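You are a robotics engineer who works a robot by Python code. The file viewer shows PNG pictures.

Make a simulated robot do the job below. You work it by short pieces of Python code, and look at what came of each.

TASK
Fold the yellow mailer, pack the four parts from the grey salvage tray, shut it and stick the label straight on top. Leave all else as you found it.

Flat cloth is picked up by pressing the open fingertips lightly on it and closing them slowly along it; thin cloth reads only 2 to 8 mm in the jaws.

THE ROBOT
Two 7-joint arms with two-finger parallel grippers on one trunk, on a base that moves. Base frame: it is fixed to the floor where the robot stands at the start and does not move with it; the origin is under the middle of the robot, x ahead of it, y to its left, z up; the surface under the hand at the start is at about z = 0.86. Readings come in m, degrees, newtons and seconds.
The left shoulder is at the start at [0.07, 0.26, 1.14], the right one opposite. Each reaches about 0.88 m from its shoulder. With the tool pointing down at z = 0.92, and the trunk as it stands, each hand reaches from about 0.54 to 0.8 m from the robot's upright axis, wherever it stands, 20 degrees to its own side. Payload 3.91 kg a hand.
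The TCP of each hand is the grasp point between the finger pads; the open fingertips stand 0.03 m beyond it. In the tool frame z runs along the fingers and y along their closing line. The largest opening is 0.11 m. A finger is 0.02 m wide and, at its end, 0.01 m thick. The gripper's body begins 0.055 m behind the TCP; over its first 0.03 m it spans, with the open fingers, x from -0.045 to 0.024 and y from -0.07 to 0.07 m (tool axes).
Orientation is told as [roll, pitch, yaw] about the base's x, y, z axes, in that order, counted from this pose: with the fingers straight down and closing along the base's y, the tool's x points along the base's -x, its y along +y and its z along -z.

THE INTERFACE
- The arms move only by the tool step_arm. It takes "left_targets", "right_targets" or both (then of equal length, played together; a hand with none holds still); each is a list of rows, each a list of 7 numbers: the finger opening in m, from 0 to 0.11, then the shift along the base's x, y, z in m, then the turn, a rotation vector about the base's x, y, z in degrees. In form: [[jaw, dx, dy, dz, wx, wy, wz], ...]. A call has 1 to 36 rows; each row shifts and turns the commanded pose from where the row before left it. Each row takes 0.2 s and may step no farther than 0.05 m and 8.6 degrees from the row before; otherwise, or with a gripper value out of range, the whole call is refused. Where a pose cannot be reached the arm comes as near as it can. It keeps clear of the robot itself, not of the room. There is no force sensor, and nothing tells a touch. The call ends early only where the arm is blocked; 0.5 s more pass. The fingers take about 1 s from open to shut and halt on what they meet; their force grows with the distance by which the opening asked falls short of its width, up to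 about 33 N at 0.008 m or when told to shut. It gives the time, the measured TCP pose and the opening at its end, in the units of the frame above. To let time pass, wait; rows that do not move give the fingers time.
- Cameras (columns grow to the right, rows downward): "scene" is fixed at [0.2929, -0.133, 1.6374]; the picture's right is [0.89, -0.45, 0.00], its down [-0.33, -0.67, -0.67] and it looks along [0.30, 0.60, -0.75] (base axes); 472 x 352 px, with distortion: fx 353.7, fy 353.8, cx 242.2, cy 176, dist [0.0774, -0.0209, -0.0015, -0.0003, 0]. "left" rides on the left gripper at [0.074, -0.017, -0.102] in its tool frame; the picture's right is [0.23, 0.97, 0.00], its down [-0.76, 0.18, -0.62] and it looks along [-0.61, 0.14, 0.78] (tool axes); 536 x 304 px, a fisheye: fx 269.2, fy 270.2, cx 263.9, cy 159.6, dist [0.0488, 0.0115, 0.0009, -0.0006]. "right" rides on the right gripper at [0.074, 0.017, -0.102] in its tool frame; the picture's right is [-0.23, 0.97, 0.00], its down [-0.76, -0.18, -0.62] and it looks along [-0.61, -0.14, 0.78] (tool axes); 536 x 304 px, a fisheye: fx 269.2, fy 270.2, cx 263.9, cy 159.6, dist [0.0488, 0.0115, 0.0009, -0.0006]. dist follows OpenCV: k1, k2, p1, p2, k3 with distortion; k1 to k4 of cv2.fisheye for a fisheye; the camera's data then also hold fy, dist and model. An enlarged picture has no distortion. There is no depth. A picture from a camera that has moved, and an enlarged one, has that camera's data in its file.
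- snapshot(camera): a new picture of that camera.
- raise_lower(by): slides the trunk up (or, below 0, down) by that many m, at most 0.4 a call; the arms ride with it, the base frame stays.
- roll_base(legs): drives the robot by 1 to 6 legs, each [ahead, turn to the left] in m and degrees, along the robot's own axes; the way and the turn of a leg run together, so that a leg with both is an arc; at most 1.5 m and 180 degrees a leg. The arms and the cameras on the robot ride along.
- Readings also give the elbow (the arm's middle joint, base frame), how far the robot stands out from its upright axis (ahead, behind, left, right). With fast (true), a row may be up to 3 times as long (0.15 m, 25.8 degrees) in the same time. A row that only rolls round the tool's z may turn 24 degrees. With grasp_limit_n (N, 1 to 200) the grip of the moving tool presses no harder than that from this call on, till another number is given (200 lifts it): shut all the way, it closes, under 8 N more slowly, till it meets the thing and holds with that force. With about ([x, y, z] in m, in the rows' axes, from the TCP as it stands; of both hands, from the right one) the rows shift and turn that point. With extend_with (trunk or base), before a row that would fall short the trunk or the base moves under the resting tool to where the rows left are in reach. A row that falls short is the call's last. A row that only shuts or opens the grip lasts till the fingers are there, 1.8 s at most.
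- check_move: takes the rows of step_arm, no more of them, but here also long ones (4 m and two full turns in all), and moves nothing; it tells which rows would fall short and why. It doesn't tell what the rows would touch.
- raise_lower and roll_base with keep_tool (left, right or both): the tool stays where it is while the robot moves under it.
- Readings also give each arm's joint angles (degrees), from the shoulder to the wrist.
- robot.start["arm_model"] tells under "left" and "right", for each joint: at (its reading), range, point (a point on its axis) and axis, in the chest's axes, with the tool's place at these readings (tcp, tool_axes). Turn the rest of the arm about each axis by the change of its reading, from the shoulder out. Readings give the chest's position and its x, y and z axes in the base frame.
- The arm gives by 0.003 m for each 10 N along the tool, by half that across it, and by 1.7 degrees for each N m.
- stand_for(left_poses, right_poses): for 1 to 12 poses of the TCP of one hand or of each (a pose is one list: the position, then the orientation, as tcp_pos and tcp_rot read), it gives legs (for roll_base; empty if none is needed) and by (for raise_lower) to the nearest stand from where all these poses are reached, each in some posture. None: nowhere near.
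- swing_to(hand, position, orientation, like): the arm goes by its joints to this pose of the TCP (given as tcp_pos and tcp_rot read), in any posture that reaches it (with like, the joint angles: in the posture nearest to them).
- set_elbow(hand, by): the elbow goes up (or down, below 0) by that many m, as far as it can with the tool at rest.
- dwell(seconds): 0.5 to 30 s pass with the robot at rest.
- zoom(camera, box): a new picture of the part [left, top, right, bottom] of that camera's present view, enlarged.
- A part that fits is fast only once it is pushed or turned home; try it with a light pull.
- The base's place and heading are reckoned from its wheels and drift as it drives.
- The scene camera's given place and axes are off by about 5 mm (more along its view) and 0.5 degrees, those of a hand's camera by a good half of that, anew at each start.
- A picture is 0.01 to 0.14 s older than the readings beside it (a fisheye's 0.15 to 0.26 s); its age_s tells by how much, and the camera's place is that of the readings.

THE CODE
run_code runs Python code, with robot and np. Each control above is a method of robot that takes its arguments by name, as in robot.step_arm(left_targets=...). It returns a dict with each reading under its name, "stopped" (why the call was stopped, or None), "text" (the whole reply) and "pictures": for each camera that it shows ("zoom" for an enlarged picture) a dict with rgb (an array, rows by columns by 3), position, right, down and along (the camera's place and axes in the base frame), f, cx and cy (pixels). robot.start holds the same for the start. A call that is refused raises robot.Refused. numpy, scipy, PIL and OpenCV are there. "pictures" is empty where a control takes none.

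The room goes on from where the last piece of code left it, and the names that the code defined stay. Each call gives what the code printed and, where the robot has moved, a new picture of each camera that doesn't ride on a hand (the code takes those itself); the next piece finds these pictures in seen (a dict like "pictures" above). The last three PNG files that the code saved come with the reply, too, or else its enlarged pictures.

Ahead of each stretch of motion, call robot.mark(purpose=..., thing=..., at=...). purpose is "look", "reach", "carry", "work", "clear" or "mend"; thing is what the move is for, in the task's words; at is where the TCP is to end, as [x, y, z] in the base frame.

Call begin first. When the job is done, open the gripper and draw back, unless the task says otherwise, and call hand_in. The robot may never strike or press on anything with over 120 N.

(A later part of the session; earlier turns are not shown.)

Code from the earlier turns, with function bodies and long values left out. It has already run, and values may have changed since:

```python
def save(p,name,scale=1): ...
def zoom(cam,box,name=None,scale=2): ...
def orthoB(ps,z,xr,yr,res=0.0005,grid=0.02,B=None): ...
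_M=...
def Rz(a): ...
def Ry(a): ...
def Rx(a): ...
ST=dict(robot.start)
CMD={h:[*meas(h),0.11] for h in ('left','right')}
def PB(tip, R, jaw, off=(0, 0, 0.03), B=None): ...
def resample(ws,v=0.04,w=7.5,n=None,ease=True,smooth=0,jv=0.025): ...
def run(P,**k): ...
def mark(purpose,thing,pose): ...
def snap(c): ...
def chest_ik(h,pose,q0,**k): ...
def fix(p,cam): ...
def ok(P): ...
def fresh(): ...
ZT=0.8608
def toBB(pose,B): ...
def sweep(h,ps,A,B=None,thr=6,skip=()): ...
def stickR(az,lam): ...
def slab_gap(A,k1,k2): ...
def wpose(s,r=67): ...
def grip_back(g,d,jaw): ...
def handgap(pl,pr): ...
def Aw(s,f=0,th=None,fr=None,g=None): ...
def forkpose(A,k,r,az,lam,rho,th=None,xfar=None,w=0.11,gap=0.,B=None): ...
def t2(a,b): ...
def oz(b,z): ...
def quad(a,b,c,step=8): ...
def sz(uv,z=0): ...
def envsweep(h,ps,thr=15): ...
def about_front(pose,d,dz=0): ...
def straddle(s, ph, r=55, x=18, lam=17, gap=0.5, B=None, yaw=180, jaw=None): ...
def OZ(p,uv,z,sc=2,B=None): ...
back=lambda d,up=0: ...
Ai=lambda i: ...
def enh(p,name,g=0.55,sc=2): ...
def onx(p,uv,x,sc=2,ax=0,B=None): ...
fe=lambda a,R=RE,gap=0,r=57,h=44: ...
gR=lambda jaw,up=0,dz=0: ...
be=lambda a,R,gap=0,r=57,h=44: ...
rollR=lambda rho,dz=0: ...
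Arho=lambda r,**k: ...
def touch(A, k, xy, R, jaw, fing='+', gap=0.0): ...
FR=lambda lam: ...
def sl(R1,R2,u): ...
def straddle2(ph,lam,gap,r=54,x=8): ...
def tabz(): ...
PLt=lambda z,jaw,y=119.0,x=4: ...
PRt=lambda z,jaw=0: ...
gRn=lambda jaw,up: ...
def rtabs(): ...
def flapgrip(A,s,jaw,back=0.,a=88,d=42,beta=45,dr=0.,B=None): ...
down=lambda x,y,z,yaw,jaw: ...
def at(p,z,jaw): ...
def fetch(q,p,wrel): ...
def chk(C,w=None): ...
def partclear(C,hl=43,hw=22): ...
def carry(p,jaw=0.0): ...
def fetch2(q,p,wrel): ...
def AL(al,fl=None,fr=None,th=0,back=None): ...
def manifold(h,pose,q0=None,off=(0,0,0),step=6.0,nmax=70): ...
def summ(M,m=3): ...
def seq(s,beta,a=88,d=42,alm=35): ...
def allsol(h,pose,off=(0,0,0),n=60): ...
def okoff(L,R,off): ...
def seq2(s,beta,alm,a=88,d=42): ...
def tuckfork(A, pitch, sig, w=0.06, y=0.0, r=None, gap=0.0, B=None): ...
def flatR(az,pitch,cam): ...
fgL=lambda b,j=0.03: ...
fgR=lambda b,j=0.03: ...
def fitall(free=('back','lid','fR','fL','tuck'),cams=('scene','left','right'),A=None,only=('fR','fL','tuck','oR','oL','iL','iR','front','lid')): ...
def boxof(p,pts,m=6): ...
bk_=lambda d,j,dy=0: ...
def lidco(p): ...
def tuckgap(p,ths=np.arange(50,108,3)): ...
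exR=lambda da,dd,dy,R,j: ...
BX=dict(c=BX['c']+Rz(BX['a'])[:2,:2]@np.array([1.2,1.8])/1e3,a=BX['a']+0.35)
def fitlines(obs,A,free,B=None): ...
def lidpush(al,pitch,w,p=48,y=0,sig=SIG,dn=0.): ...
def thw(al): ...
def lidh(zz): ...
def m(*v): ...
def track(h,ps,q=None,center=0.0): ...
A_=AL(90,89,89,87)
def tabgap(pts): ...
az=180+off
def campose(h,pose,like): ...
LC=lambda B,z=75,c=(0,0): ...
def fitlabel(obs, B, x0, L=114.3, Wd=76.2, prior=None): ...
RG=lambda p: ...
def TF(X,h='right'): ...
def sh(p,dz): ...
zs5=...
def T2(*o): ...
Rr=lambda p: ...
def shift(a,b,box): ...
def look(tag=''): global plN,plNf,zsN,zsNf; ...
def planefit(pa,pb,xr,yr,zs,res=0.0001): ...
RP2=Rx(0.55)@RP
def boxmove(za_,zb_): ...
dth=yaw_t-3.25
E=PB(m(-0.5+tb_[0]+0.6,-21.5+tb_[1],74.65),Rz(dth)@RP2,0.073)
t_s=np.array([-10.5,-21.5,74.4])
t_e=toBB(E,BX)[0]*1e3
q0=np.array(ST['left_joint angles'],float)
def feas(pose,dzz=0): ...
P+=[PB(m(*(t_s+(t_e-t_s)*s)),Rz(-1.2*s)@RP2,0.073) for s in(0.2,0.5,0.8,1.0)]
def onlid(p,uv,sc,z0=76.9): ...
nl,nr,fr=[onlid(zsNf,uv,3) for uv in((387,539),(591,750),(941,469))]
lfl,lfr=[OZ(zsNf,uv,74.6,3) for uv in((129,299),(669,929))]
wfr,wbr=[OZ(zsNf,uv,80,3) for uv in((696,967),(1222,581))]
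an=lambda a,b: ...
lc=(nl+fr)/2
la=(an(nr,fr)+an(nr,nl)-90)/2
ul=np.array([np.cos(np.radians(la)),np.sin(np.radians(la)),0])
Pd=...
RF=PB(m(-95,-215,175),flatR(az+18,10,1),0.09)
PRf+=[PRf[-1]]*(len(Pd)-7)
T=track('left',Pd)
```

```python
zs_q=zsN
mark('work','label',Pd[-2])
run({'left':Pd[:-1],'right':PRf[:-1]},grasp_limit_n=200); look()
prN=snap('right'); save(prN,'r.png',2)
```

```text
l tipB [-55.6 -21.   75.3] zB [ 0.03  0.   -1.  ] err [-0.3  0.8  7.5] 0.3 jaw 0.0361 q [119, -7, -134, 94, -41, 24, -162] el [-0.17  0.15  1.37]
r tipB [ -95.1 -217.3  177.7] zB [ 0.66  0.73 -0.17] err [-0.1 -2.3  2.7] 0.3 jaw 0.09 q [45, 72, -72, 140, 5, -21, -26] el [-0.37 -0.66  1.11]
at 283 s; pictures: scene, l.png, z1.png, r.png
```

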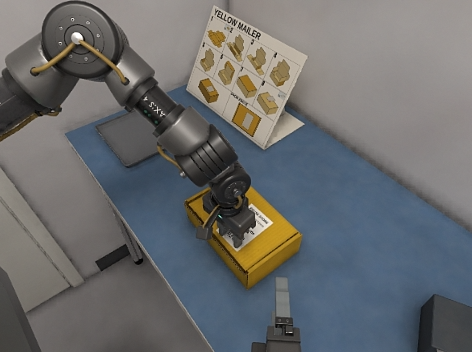

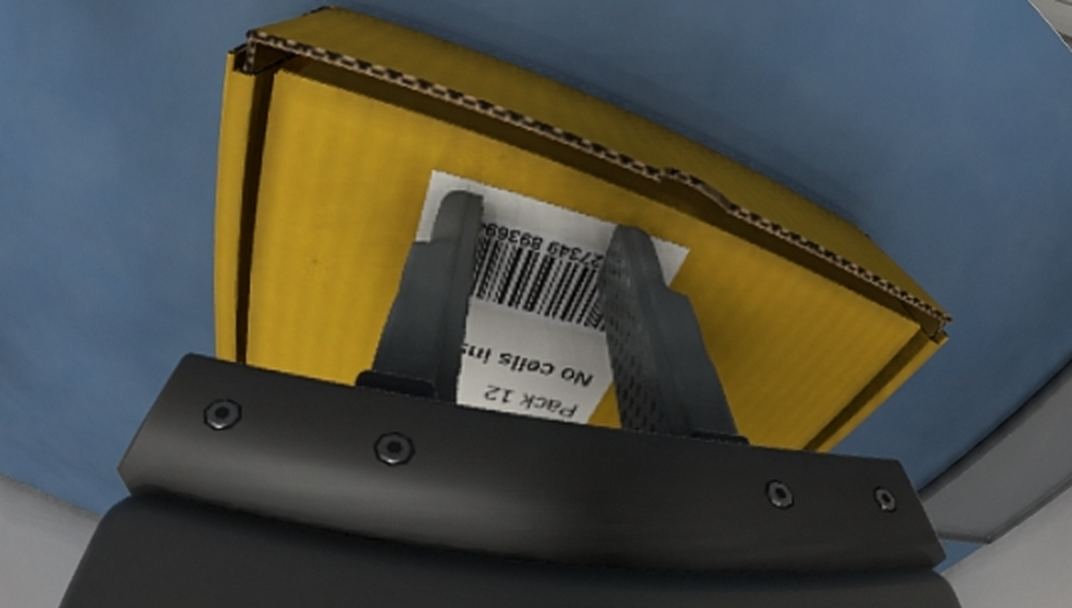

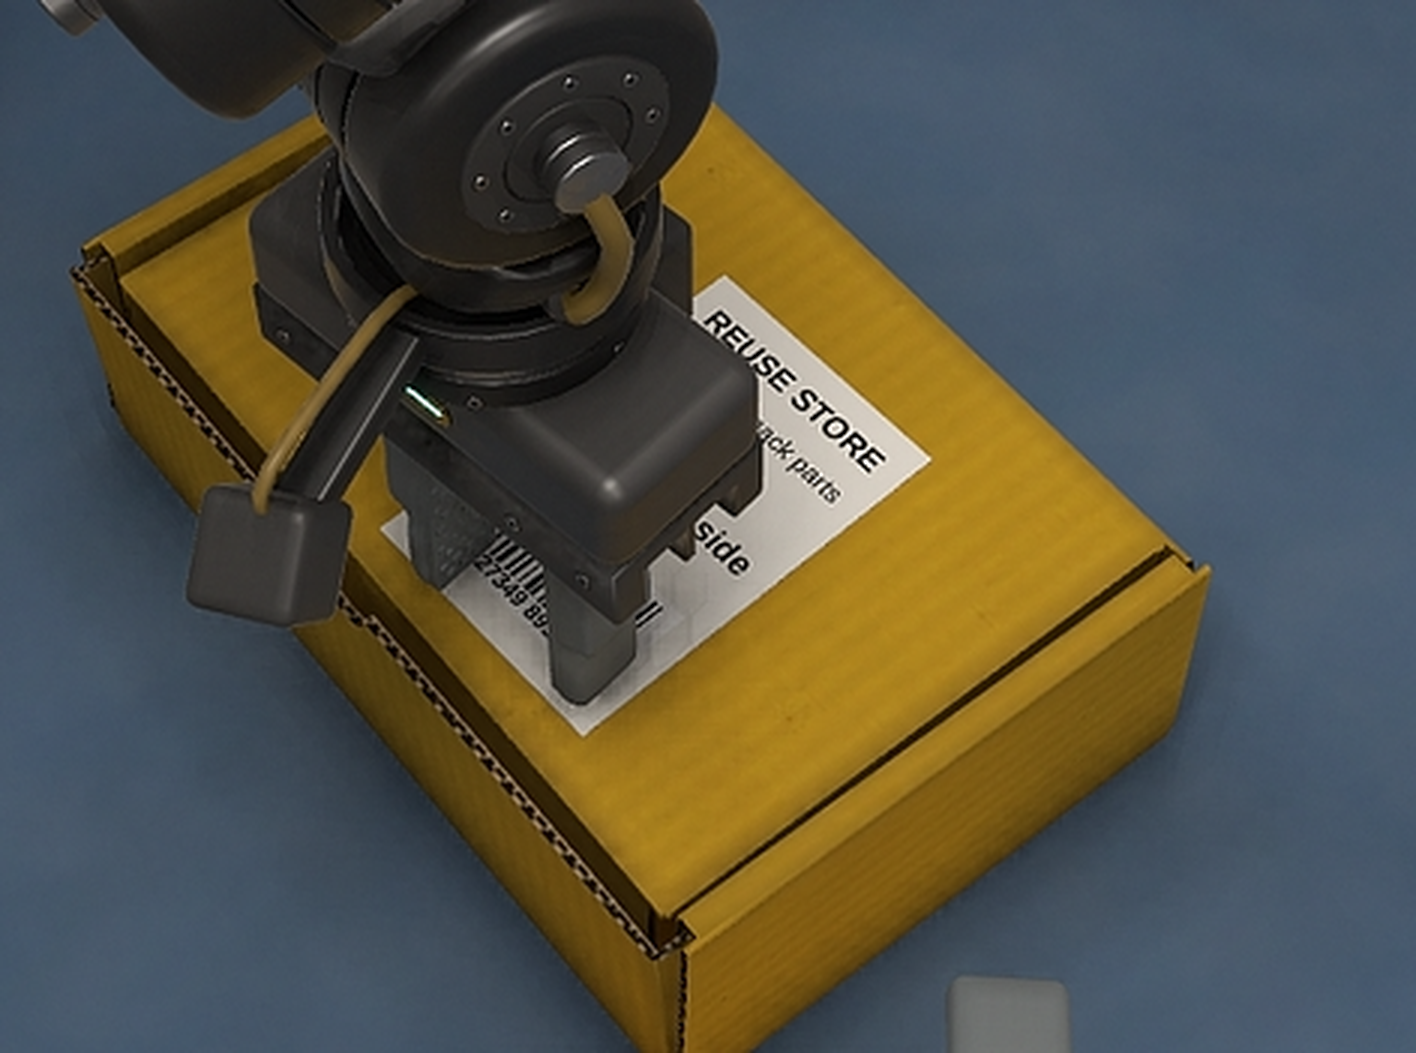

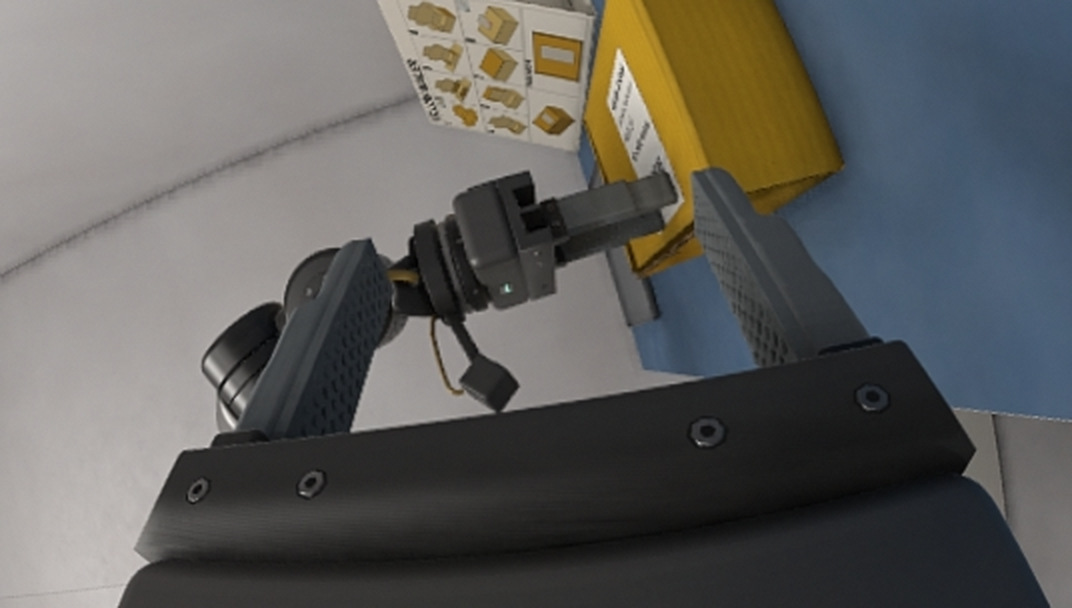

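```python
t_,R_=toBB(CMD['left'],BX); t_=t_*1e3
LF=PB(m(-75,110,225),stickR(28,0),0.09)
P=resample([CMD['left'],PB(m(t_[0],t_[1],92),R_,0.04),PB(m(-62,20,160),sl(R_,stickR(28,0),0.5),0.065),LF],v=0.04,smooth=1)
P=[PB(m(t_[0],t_[1],80),R_,0.036)]+P
sweep('left',P[1:],A_,thr=8); envsweep('left',P,30); print((toBB(P[1],BX)[0]*1e3).round())
if ok({'left':P}):
    mark('clear','label',LF)
    run({'left':P}); fresh()
    psF=snap('scene'); save(psF,'s.png',2.5)
    zsF=zoom('scene',[178,165,318,295],'z1.png',3); plF=snap('left'); save(plF,'l.png',2)
```

```text
[-56. -18.  89.]
l tipB [-77.2 110.3 225.8] zB [-0. -0. -1.] err [-2.1  0.4  0.8] 0.2 jaw 0.0902 q [138, 13, -133, 107, -49, 37, -154] el [-0.24  0.28  1.47]
at 285 s; pictures: scene, s.png, z1.png, l.png
```

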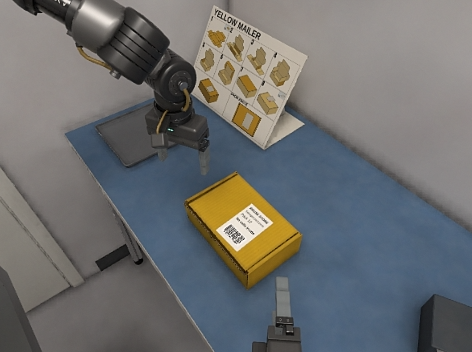

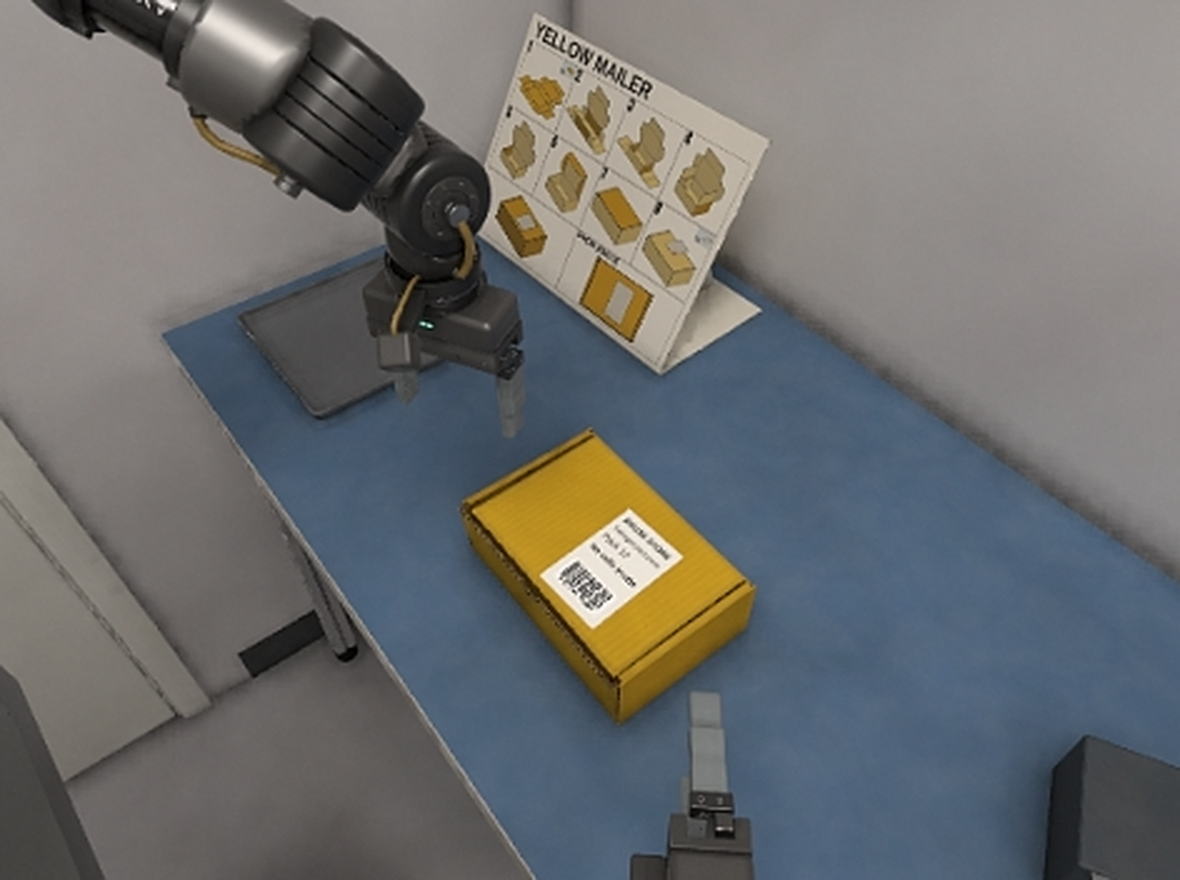

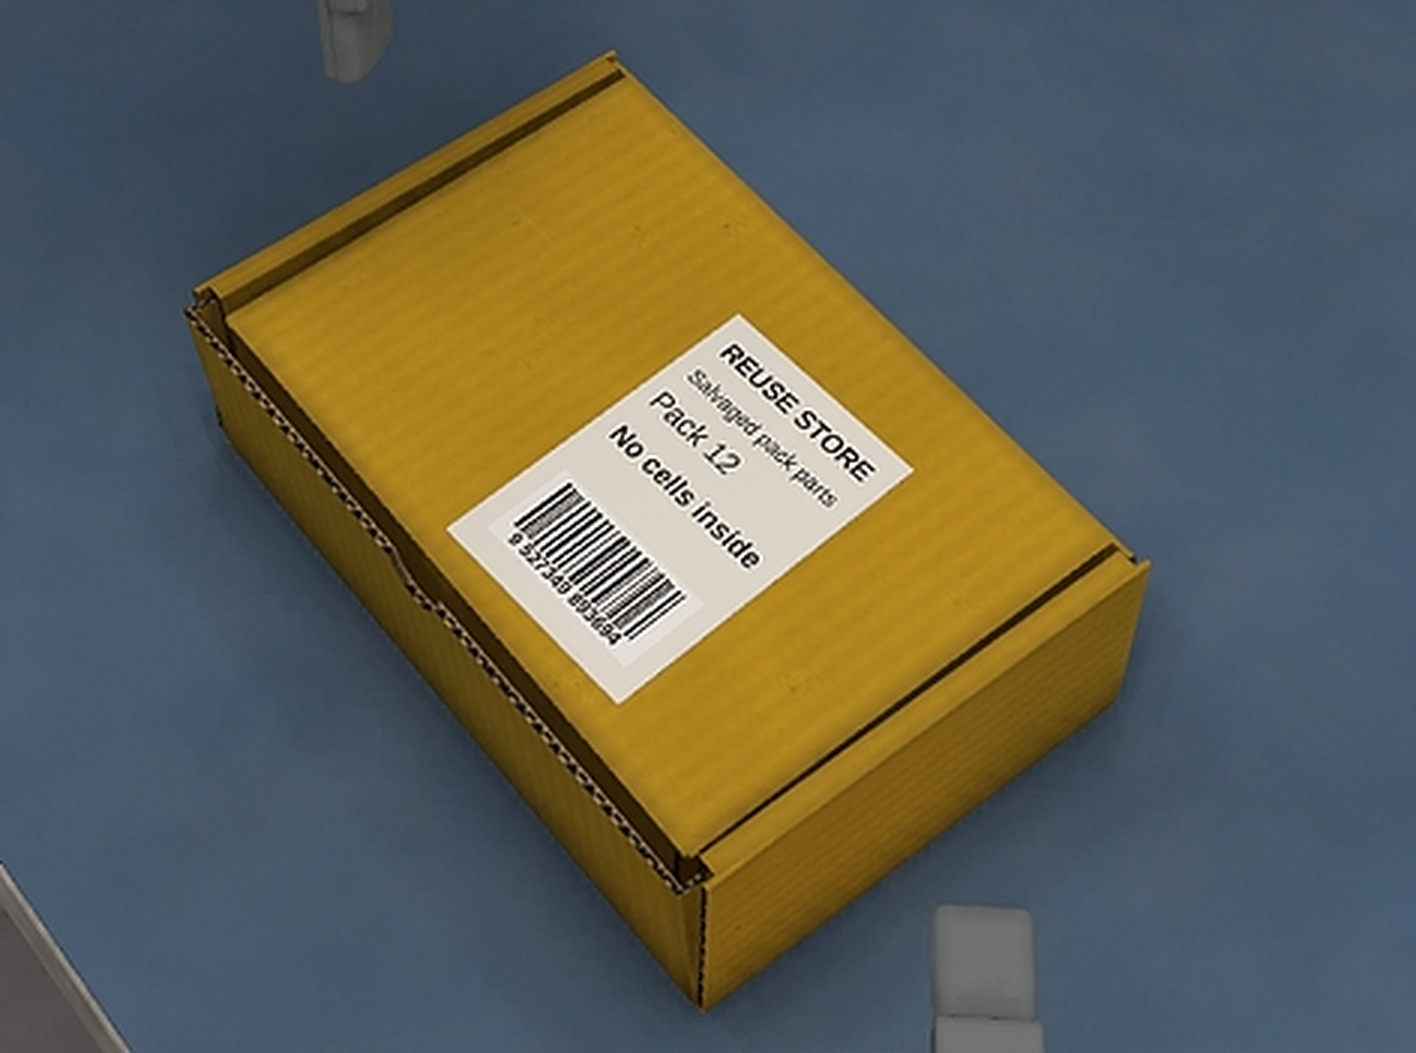

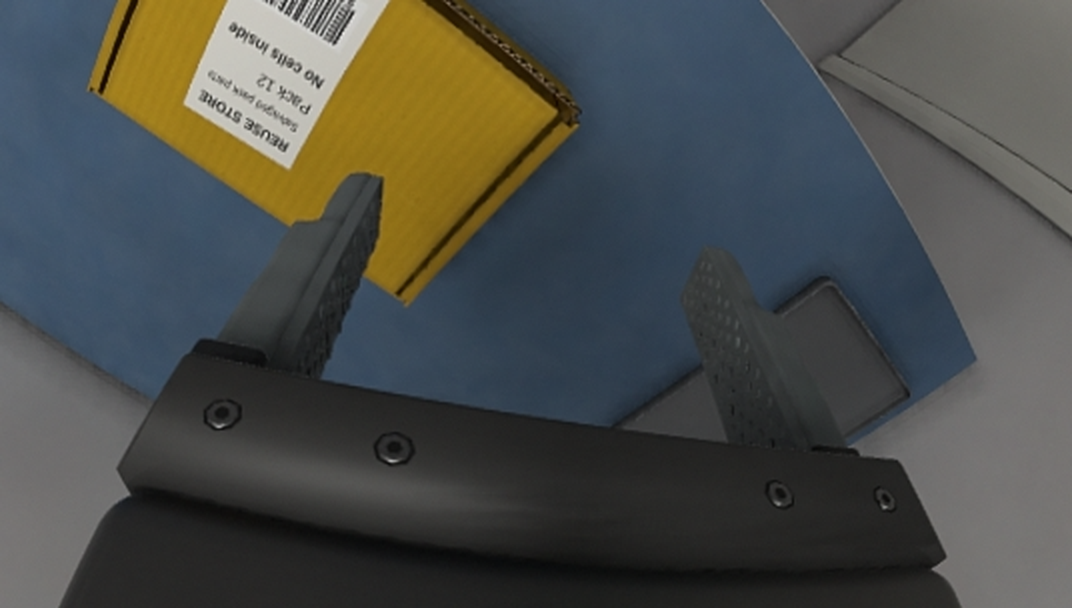

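```python
zsFf=fix(zsF,'scene')
fl,fr,nr,nl=[onlid(zsFf,uv,3) for uv in((739,314),(914,469),(620,705),(447,528))]
wbl,wbr,wfr,wfl=[OZ(zsFf,uv,80.5,3) for uv in((613,52),(1150,563),(709,880),(194,291))]
la=np.mean([an(nr,fr),an(nl,fl),an(nr,nl)-90,an(fr,fl)-90]); ba=np.mean([an(wfr,wbr),an(wfl,wbl),an(wfr,wfl)-90,an(wbr,wbl)-90])
print('label',la.round(2),'box',ba.round(2),'skew',(la-ba).round(2),'offset',((fl+fr+nr+nl-wbl-wbr-wfr-wfl)/4).round(1))
o1=orthoB(zsFf,ZT+0.077,(-0.1,0.1),(-0.13,0.15),0.00025,0); save(o1,'o1.png')
s0=robot.start['pictures']['scene']['rgb']; save(np.hstack([s0,psF['rgb']]),'cmp.png',1.6)
zrF=zoom('right',[285,10,365,130],'z2.png',2)
```

```text
label 2.91 box -0.41 skew 3.32 offset [ -9.4 -24.7  -3.6]
at 285 s; pictures: o1.png, cmp.png, z2.png
```

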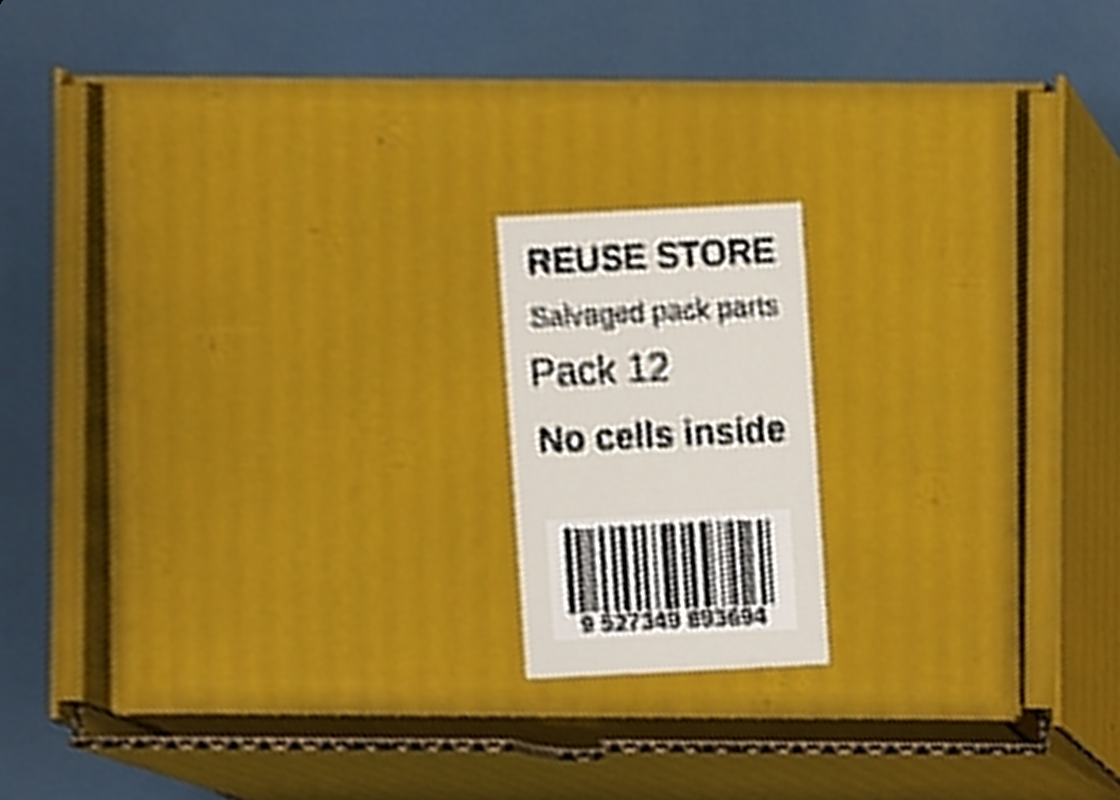

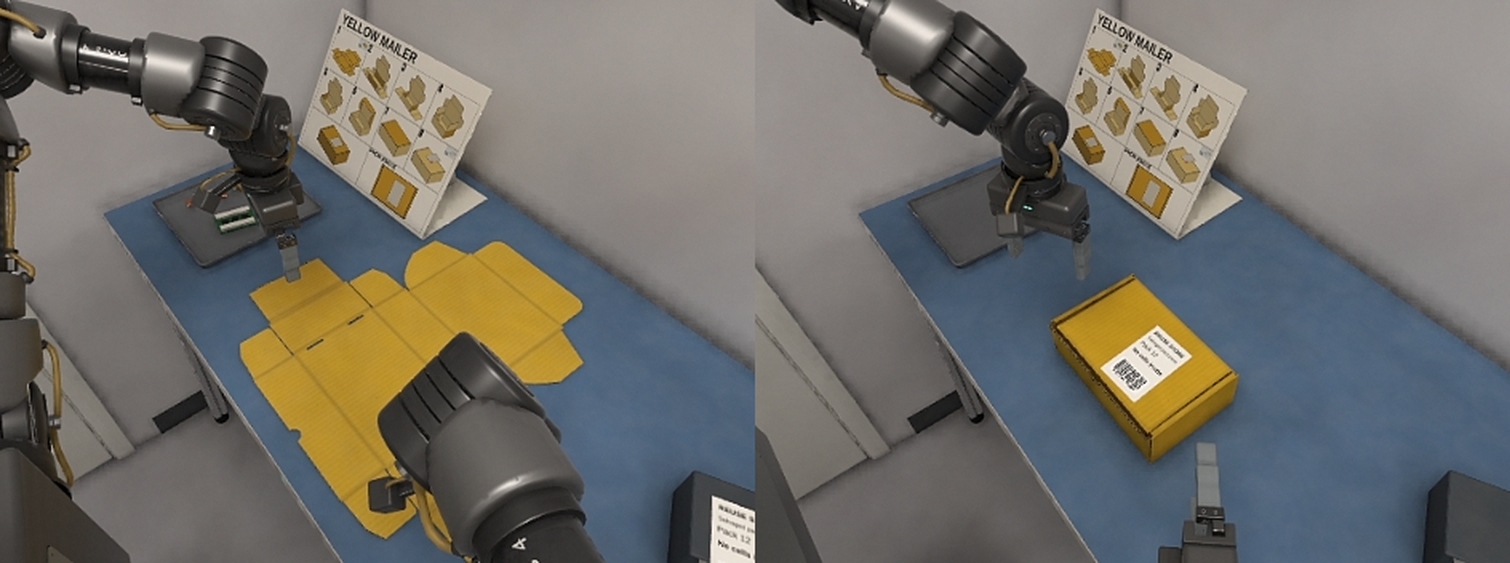

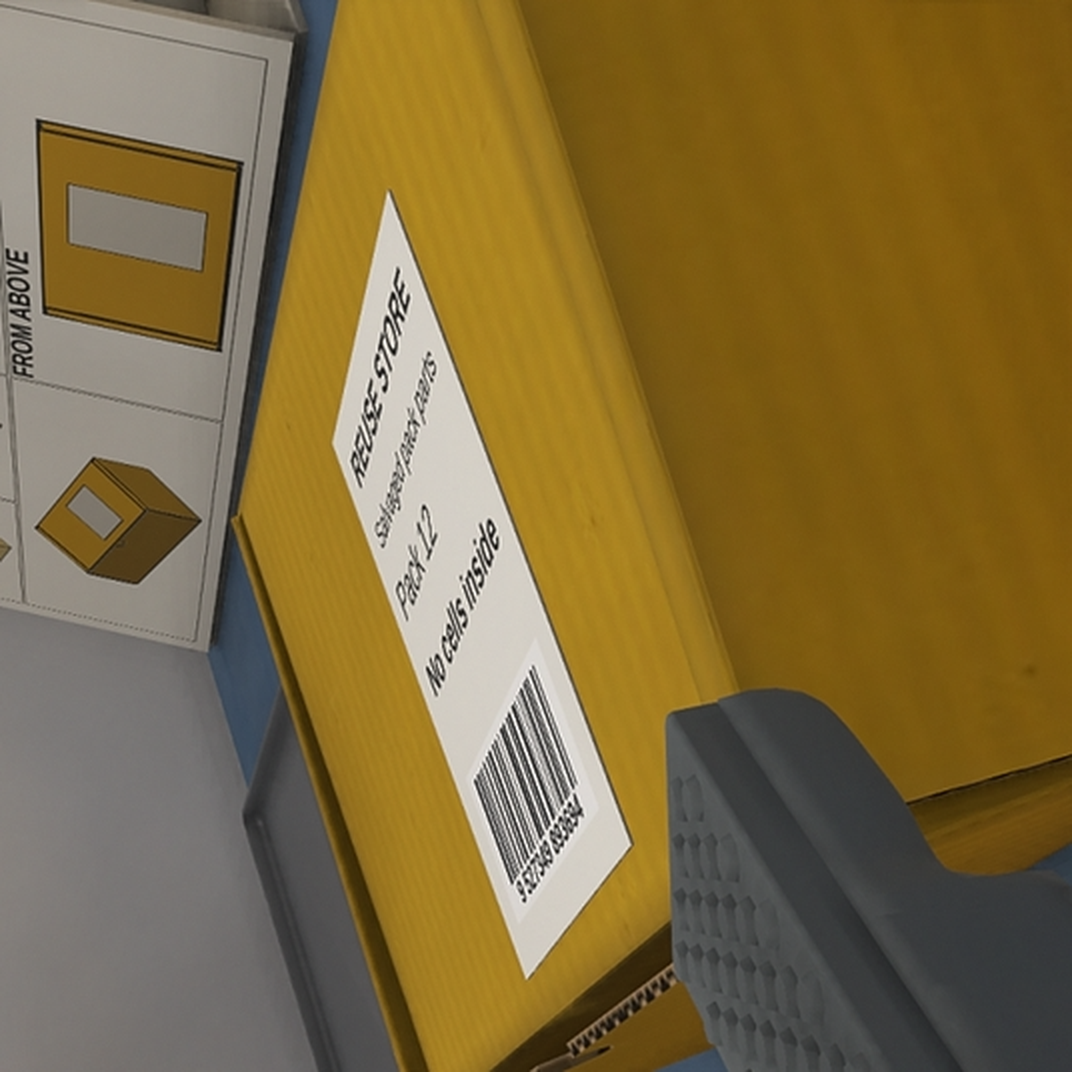

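Request:
hand_in()

```text
Handed in.
```

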